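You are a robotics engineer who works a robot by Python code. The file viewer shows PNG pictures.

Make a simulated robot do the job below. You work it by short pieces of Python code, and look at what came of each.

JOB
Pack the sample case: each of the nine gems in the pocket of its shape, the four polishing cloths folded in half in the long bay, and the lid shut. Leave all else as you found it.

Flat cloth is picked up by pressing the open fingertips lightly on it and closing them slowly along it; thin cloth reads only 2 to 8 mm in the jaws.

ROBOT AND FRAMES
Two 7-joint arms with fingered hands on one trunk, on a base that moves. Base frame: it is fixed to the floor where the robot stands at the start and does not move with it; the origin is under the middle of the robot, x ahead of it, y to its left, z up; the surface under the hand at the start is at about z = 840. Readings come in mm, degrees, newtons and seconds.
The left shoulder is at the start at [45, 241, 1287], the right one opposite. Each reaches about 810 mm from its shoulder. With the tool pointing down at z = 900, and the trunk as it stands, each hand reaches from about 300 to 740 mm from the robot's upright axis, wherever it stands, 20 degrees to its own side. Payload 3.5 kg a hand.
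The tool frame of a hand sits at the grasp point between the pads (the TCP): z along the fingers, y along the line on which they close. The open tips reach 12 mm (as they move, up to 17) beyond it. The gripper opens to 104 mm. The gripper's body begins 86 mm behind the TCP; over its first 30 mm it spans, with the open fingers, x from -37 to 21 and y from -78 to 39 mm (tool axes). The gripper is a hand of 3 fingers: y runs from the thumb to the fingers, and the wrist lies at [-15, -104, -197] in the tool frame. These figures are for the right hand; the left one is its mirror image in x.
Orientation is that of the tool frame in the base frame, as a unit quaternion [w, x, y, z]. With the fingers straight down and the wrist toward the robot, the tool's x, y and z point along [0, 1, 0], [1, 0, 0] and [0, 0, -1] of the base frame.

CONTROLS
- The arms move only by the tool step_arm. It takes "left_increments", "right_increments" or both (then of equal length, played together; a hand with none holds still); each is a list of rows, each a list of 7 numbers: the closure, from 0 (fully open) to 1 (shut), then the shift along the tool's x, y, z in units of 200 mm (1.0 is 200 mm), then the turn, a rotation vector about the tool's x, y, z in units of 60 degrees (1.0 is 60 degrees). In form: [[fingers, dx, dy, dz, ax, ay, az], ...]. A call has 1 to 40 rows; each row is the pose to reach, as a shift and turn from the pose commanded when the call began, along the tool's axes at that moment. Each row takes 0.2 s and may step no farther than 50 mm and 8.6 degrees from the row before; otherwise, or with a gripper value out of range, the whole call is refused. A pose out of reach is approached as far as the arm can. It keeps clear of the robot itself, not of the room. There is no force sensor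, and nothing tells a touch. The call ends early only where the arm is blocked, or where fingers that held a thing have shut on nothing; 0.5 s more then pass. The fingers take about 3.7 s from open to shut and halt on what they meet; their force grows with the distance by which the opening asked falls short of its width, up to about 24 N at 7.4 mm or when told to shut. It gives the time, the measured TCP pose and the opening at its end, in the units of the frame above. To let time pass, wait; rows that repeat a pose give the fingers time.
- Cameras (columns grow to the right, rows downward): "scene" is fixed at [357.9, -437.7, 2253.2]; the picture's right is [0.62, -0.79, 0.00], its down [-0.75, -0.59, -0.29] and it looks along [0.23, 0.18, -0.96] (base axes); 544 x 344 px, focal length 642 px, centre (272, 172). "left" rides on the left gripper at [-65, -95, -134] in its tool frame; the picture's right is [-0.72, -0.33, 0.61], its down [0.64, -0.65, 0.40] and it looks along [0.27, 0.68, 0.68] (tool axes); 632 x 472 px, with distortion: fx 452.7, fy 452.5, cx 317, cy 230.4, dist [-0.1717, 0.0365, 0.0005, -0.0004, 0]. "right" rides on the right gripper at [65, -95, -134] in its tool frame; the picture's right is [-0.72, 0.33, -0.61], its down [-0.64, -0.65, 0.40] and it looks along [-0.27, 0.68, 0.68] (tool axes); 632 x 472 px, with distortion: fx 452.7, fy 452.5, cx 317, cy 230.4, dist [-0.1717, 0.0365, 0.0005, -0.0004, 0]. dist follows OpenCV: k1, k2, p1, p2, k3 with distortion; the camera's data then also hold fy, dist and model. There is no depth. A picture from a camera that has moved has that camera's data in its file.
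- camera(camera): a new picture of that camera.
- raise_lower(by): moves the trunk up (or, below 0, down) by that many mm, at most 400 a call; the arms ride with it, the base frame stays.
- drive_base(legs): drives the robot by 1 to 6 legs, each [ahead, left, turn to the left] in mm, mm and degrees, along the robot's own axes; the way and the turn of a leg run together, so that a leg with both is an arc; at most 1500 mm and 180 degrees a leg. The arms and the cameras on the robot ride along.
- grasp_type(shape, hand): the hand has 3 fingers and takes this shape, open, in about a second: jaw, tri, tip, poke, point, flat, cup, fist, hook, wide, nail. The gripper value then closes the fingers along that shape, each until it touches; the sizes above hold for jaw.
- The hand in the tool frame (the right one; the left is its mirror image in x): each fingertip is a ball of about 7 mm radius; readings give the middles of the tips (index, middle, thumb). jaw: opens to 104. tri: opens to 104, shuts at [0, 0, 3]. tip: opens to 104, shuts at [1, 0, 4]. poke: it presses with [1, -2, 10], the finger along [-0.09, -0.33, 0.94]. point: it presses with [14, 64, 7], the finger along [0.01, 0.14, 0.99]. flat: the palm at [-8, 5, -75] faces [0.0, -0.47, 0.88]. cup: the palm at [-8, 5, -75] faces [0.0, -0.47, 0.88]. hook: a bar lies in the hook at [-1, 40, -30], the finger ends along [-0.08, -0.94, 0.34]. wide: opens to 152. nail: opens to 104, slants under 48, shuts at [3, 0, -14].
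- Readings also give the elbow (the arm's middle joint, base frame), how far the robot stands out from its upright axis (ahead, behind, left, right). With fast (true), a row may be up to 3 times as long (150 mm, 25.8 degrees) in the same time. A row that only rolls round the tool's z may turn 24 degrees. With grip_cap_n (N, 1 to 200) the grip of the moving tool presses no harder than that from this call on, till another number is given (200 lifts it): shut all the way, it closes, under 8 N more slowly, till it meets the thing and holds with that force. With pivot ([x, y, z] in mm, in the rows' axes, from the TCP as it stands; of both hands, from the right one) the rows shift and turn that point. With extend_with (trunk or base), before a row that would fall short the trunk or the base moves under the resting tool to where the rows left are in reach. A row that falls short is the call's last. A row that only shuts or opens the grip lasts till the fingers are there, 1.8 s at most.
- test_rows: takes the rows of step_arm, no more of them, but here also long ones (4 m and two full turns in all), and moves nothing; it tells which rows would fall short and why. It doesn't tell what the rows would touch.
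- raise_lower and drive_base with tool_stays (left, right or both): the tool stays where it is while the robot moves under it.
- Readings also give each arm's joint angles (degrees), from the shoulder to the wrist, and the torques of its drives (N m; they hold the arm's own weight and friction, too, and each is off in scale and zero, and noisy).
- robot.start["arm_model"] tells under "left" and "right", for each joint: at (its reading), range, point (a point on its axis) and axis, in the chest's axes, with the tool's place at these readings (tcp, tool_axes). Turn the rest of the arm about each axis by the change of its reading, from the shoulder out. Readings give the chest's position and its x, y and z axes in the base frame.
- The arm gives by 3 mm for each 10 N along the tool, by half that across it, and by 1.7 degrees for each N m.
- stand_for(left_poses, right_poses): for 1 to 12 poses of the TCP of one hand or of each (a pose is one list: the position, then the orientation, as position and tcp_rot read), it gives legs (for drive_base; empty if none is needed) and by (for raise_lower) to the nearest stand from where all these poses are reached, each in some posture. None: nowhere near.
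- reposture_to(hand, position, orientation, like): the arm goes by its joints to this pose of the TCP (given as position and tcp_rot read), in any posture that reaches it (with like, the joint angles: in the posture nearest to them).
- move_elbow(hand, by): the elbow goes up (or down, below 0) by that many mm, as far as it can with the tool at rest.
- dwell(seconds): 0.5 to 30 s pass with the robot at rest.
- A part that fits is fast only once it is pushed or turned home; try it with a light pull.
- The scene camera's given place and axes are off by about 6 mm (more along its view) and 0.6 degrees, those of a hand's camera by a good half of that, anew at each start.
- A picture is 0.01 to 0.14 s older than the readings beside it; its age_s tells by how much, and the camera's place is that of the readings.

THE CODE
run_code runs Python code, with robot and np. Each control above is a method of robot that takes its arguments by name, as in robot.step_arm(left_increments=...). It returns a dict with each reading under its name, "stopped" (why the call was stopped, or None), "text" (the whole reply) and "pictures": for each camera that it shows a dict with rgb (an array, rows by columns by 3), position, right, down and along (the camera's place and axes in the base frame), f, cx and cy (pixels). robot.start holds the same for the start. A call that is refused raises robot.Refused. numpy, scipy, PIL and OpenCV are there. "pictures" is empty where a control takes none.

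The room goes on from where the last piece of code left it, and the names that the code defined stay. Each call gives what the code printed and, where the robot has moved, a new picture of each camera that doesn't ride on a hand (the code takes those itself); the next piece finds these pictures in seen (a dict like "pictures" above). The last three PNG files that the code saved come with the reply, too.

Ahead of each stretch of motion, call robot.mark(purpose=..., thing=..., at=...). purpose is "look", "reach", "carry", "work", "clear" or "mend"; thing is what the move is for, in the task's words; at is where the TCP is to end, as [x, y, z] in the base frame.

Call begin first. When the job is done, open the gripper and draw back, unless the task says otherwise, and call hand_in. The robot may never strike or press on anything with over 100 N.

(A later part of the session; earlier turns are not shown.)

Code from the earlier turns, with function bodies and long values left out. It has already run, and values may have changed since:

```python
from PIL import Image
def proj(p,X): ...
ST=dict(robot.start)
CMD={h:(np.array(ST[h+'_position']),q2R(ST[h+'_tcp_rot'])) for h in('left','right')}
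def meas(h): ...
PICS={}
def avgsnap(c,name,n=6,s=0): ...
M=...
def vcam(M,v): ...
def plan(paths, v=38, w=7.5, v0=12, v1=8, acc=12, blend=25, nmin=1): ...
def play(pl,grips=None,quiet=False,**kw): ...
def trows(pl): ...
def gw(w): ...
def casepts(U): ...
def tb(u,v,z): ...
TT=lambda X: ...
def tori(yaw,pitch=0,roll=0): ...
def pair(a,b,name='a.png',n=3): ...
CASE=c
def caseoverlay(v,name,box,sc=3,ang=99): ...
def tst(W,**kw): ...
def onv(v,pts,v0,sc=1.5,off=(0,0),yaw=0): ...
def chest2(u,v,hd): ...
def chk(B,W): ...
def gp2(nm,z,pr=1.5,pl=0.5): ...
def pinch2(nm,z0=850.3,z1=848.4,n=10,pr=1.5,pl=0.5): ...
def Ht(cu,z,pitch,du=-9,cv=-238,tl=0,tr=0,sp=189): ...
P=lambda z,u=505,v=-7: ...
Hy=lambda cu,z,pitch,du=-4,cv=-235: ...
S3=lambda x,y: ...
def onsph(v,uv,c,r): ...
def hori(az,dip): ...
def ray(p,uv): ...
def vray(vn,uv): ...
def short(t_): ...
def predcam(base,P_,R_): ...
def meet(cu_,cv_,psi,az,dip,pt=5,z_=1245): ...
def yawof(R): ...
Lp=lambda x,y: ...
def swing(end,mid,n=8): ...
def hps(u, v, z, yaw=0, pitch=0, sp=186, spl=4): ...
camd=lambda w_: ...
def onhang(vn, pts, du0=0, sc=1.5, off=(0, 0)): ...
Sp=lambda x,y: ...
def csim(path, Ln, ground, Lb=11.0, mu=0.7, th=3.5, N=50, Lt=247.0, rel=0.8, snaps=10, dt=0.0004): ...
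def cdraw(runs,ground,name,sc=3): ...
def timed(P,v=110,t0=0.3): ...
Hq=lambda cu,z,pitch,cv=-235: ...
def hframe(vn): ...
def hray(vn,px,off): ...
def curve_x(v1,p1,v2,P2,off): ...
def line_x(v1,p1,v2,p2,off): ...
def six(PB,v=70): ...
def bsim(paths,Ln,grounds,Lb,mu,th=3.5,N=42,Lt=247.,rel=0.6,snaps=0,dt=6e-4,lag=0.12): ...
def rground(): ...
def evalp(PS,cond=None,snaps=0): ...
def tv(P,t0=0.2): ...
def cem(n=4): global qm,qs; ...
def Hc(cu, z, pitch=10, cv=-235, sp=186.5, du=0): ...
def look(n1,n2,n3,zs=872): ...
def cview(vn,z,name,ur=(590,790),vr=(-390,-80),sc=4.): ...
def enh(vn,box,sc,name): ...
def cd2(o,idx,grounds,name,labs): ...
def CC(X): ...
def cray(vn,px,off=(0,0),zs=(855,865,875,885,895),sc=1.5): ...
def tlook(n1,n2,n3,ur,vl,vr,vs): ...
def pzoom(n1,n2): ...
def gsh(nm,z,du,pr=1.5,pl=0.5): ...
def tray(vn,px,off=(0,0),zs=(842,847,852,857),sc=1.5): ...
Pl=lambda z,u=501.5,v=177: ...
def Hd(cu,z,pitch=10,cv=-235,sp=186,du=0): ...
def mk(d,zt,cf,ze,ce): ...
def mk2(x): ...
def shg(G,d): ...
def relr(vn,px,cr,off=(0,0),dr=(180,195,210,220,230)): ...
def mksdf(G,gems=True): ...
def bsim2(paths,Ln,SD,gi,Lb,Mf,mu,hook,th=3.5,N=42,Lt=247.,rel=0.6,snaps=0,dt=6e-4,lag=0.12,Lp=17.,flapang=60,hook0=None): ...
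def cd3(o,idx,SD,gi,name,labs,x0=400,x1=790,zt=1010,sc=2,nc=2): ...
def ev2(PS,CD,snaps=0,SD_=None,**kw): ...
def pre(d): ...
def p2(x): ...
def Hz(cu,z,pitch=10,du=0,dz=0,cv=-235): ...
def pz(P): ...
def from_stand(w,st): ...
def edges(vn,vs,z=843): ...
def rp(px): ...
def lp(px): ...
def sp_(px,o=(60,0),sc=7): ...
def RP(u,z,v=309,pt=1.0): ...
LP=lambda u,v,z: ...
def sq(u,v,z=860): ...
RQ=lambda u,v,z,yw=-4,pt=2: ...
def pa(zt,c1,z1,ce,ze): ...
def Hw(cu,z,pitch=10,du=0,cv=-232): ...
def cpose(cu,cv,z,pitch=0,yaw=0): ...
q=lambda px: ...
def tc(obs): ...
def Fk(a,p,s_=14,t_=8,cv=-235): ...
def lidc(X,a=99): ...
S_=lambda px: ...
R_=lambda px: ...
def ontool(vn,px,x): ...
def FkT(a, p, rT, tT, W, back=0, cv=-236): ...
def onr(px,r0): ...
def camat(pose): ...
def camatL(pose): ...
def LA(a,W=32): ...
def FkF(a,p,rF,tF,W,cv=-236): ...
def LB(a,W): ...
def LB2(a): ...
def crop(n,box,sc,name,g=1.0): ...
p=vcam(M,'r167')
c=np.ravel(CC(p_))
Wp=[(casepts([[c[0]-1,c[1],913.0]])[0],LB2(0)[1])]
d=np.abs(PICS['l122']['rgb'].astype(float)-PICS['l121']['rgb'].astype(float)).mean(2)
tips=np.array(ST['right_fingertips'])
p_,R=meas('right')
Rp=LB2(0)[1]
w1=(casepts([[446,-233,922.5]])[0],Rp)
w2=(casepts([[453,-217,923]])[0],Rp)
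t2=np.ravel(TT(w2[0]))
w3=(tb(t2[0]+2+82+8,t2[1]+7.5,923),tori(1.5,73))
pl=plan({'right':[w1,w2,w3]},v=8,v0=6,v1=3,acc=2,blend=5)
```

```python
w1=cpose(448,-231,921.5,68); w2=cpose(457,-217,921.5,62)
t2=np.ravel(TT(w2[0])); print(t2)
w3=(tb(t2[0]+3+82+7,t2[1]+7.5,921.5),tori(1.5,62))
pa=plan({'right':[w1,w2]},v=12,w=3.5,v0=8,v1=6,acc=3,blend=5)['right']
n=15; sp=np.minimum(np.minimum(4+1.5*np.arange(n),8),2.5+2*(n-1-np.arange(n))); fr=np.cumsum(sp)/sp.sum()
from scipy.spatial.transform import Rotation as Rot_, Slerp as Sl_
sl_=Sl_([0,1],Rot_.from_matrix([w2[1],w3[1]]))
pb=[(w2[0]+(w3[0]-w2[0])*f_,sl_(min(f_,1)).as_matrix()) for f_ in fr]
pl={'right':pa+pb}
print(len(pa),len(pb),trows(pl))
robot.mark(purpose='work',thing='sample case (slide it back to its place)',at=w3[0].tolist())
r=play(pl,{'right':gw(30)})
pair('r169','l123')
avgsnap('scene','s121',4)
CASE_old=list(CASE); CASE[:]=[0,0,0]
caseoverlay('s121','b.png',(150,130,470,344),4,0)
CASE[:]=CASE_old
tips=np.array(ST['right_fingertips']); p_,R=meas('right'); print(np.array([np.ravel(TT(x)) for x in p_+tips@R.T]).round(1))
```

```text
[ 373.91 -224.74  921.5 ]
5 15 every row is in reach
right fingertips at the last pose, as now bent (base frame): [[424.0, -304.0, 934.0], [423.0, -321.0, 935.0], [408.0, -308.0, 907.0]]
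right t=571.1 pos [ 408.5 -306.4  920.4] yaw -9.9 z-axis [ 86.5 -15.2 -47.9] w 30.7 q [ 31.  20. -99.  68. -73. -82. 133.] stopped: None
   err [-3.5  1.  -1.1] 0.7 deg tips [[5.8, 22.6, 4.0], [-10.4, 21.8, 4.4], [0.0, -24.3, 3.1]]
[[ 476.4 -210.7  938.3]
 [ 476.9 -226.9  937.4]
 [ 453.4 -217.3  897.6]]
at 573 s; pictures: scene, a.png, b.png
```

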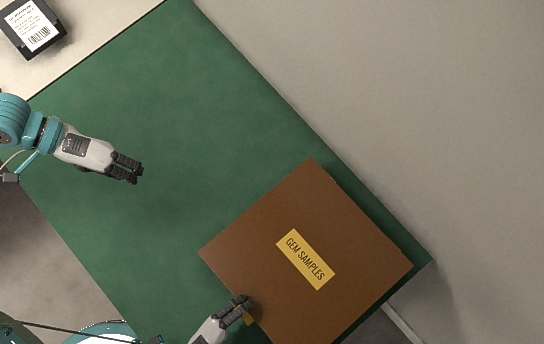

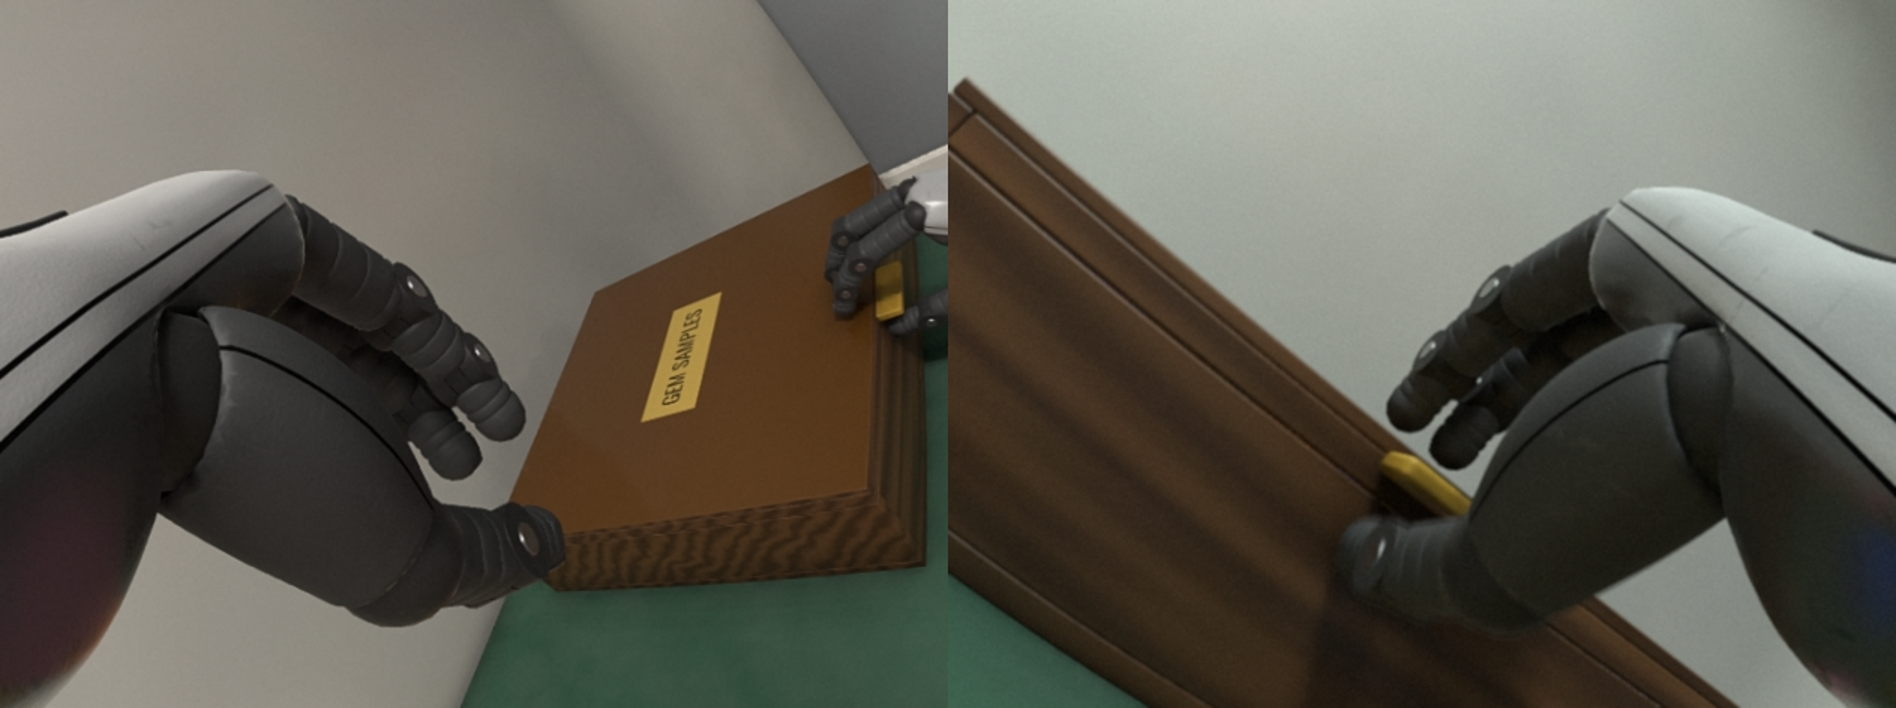

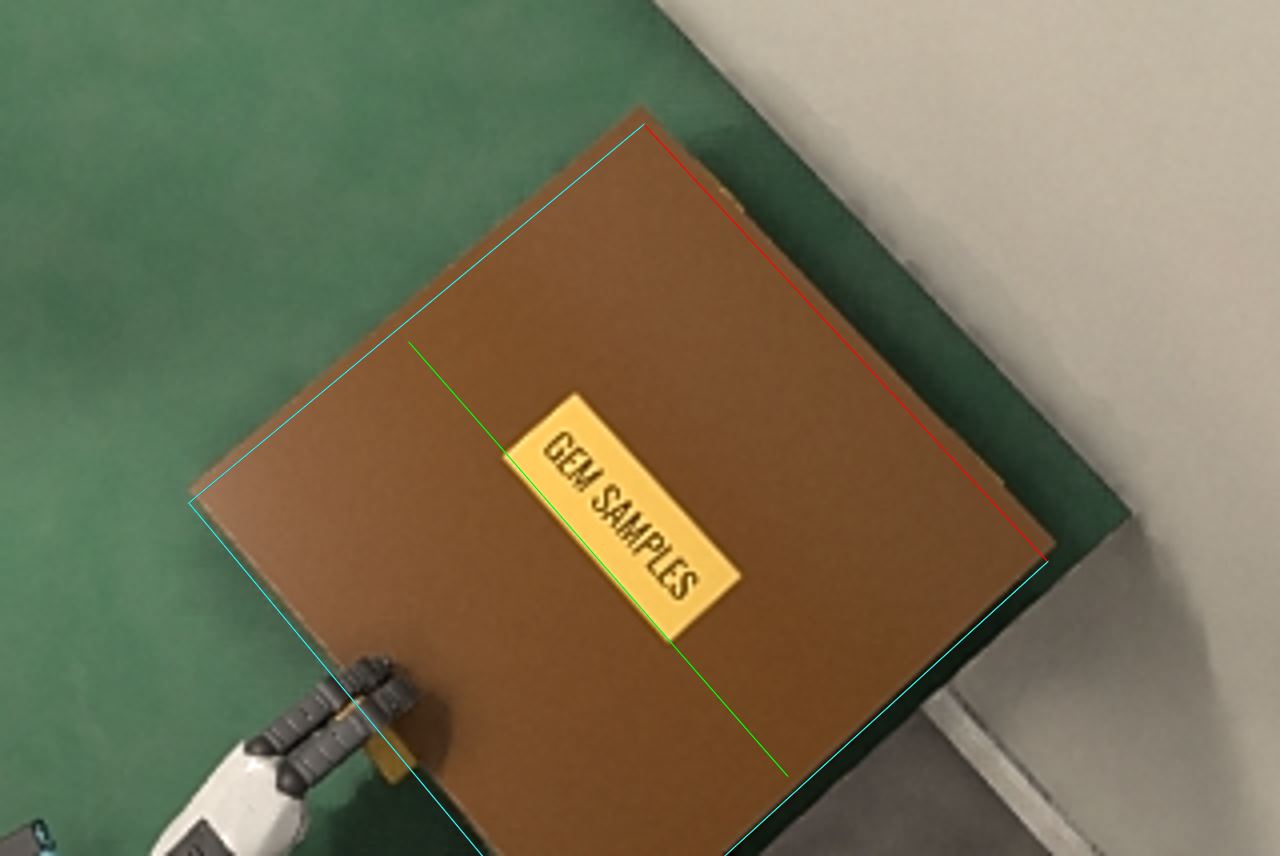

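```python
t3=np.ravel(TT(CMD['right'][0]))
Wr=[(tb(t3[0]-55,t3[1],924),tori(1.5,61)),(tb(370,-240,1050),tori(1.5,45))]
pr_=plan({'right':Wr},v=28,v0=12,v1=8,acc=8,blend=20)
n=len(pr_['right']); pl={'right':pr_['right'],'left':[CMD['left']]*n}
print(n,trows(pl))
robot.mark(purpose='clear',thing='sample case',at=Wr[-1][0].tolist())
r=play(pl,{'right':0.0,'left':0.0})
print(ST.get('right_opening'),ST.get('left_opening'))
pair('r170','l124')
avgsnap('scene','s122',4)
crop('l124',(320,90,632,420),4,'b.png',1.6)
```

```text
9 every row is in reach
left fingertips at the last pose, as now bent (base frame): [[455.0, -41.0, 1154.0], [472.0, -34.0, 1154.0], [449.0, -9.0, 1140.0]]
right fingertips at the last pose, as now bent (base frame): [[332.0, -309.0, 1063.0], [330.0, -326.0, 1063.0], [301.0, -309.0, 1033.0]]
right t=574.9 pos [ 313.1 -311.3 1050. ] yaw -9.9 z-axis [ 69.7 -12.2 -70.7] w 97.3 q [ 35.  44. -99. 129. -55. -89.  98.] stopped: None
   err [-0.4 -1.1  0. ] 0.3 deg tips [[6.5, 57.8, 3.1], [-10.8, 60.6, 4.1], [0.3, -59.5, 1.4]]
left t=574.9 pos [ 455.   -23.1 1149.8] yaw -66.7 z-axis [ 17.4 -38.8 -90.5] w 103.7 q [ 43.  67. -52. 119.  86. -30. -18.] stopped: None
   err [-0.2 -0.1  0.4] 0.1 deg tips [[-6.0, 57.4, 3.0], [10.8, 59.1, 4.0], [0.5, -59.8, 2.2]]
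None None
at 580 s; pictures: scene, a.png, b.png
```

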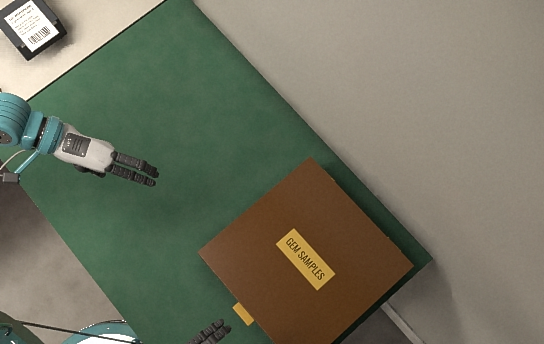

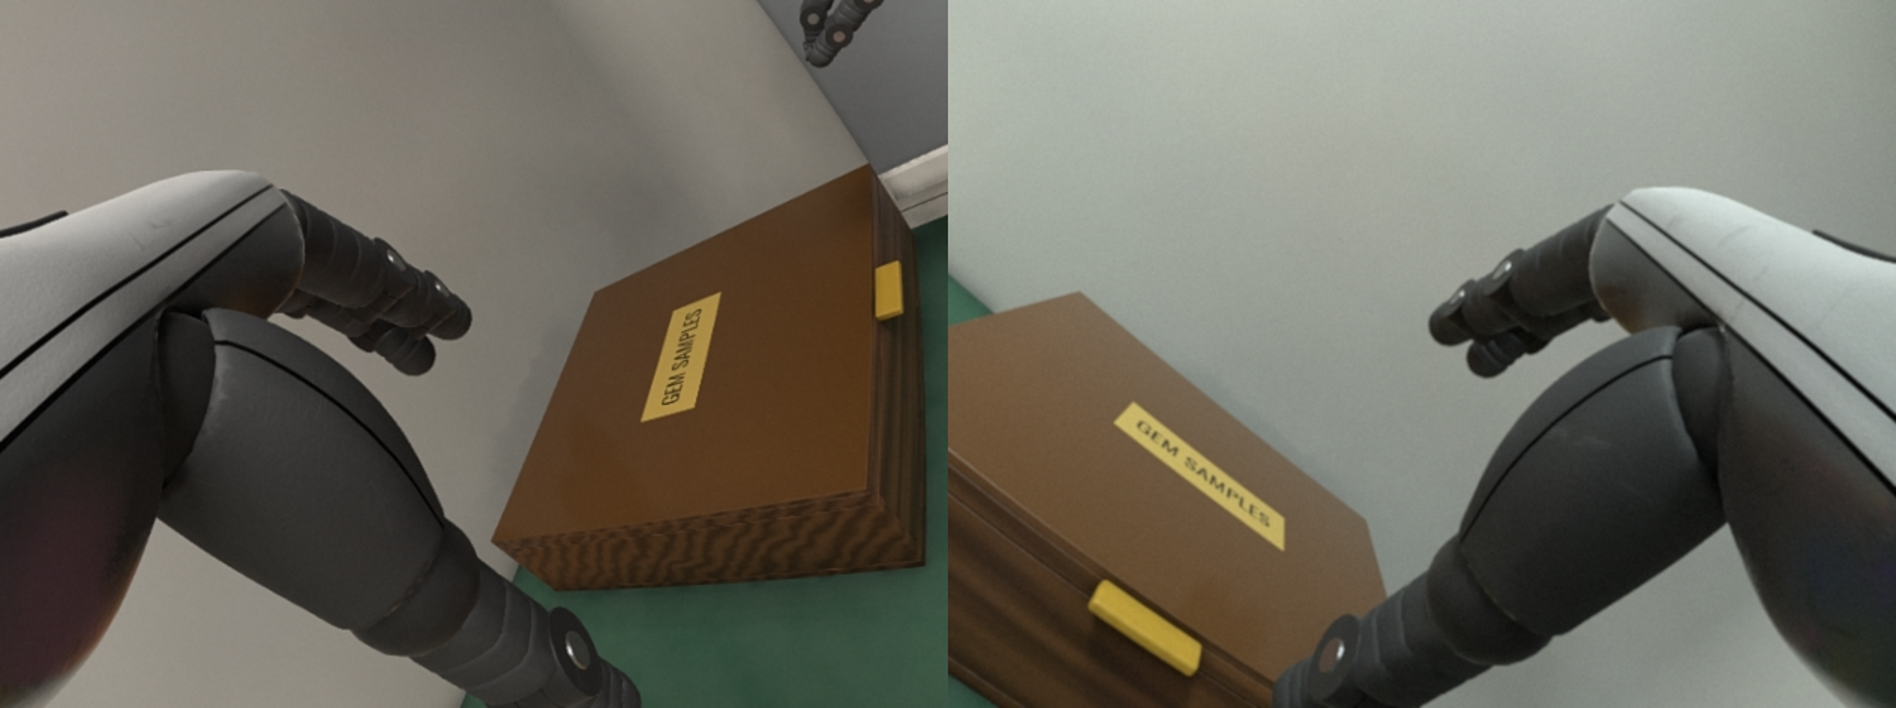

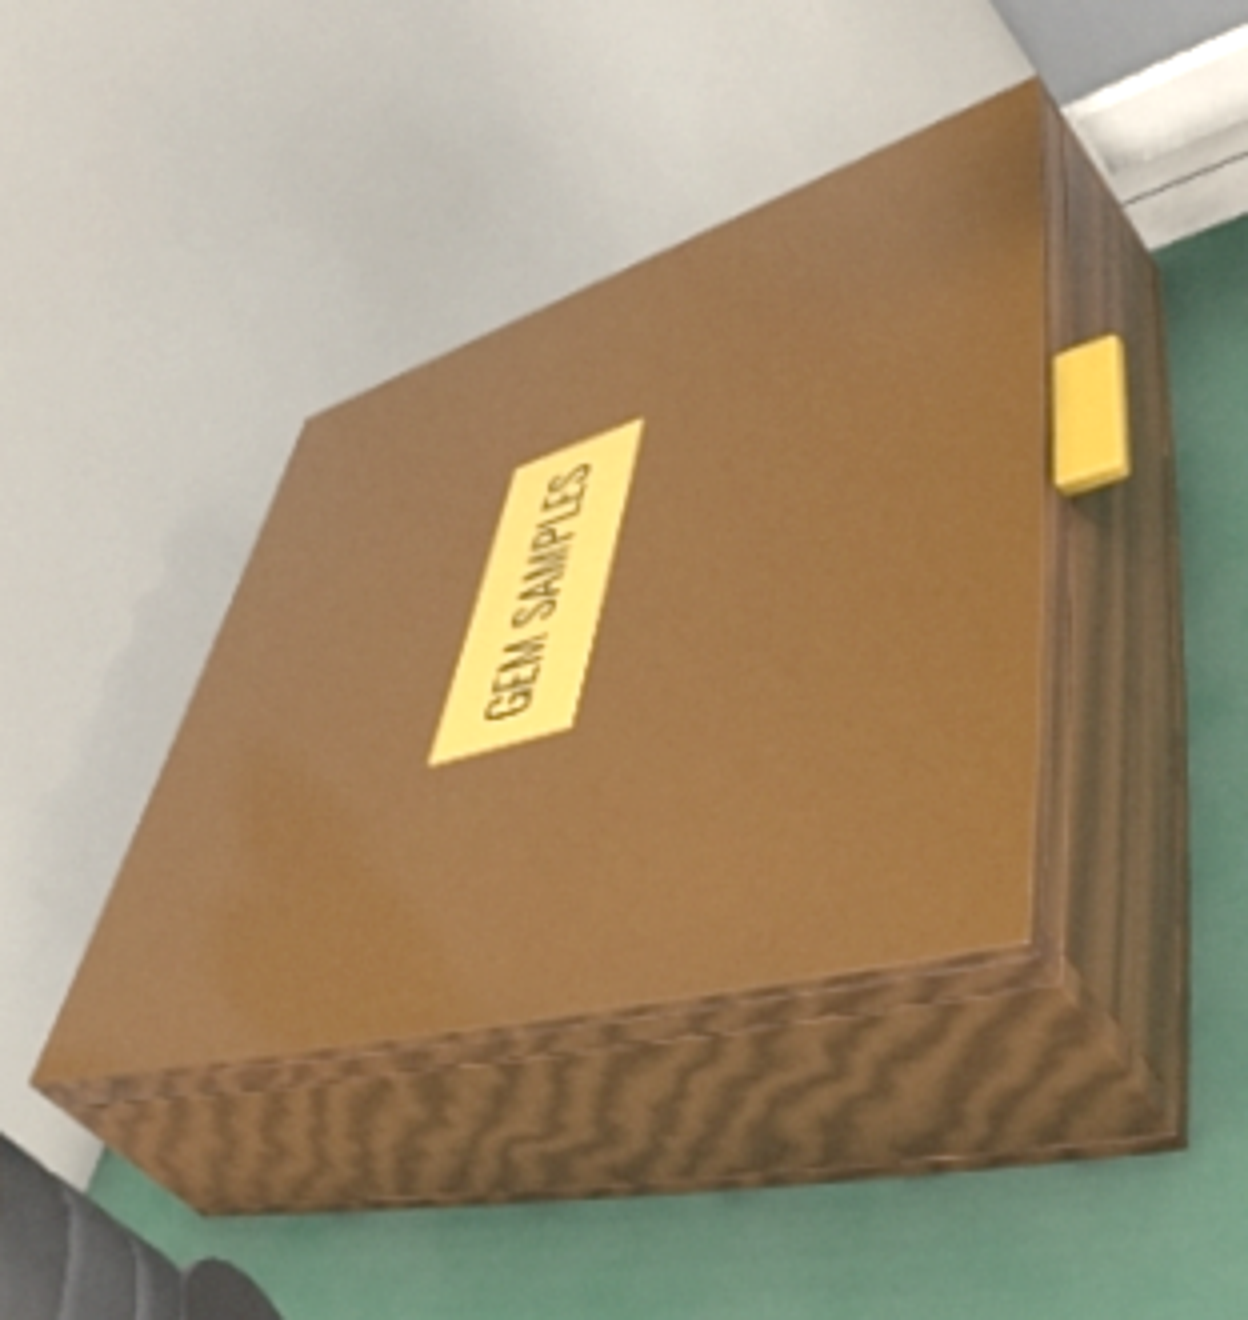

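```python
a_=np.array(robot.start['pictures']['scene']['rgb']); b_=np.array(PICS['s122']['rgb'])
Image.fromarray(np.hstack([a_,b_])).resize((1904,602),Image.BICUBIC).save('a.png')
```

```text
at 580 s; pictures: a.png
```

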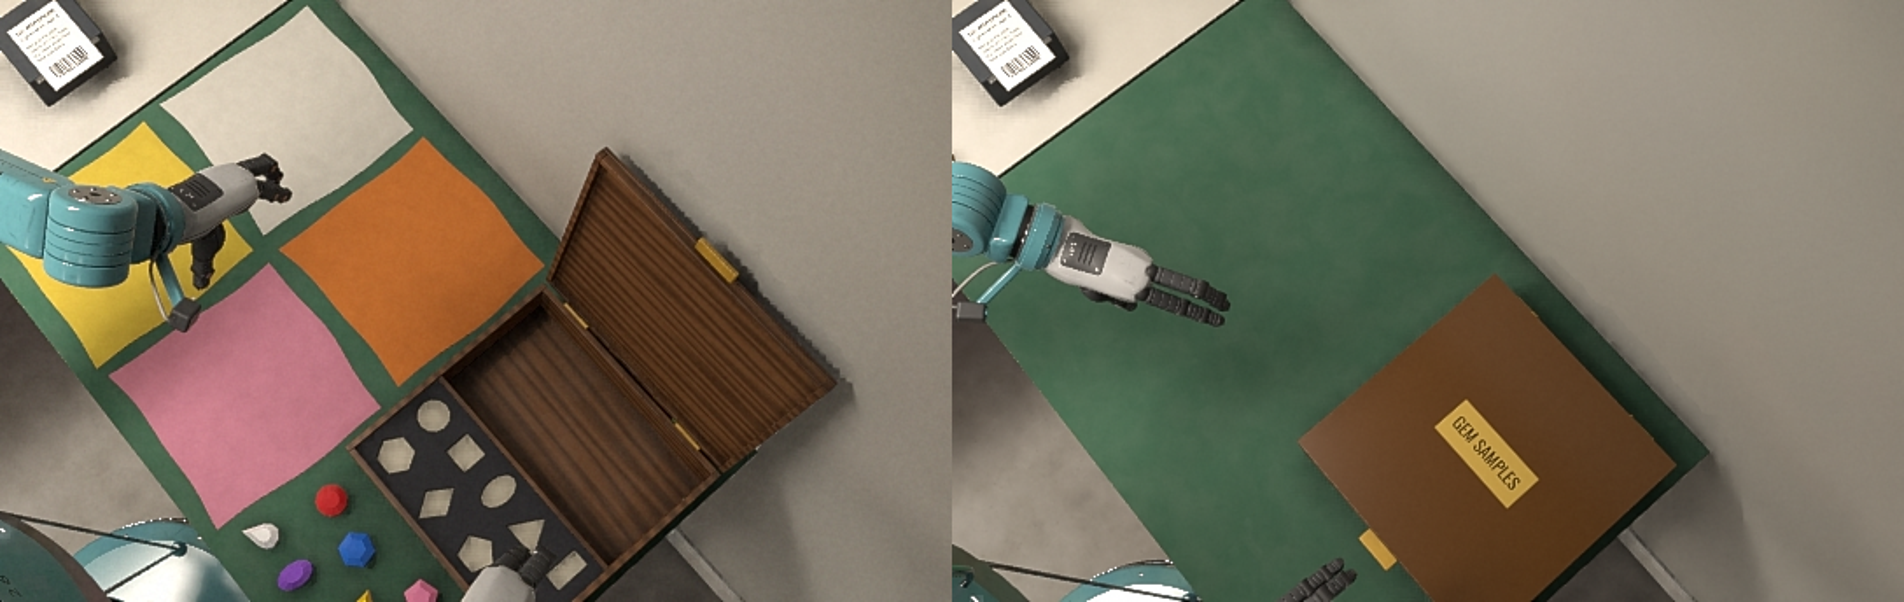

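Request:
hand_in()

```text
Handed in.
```

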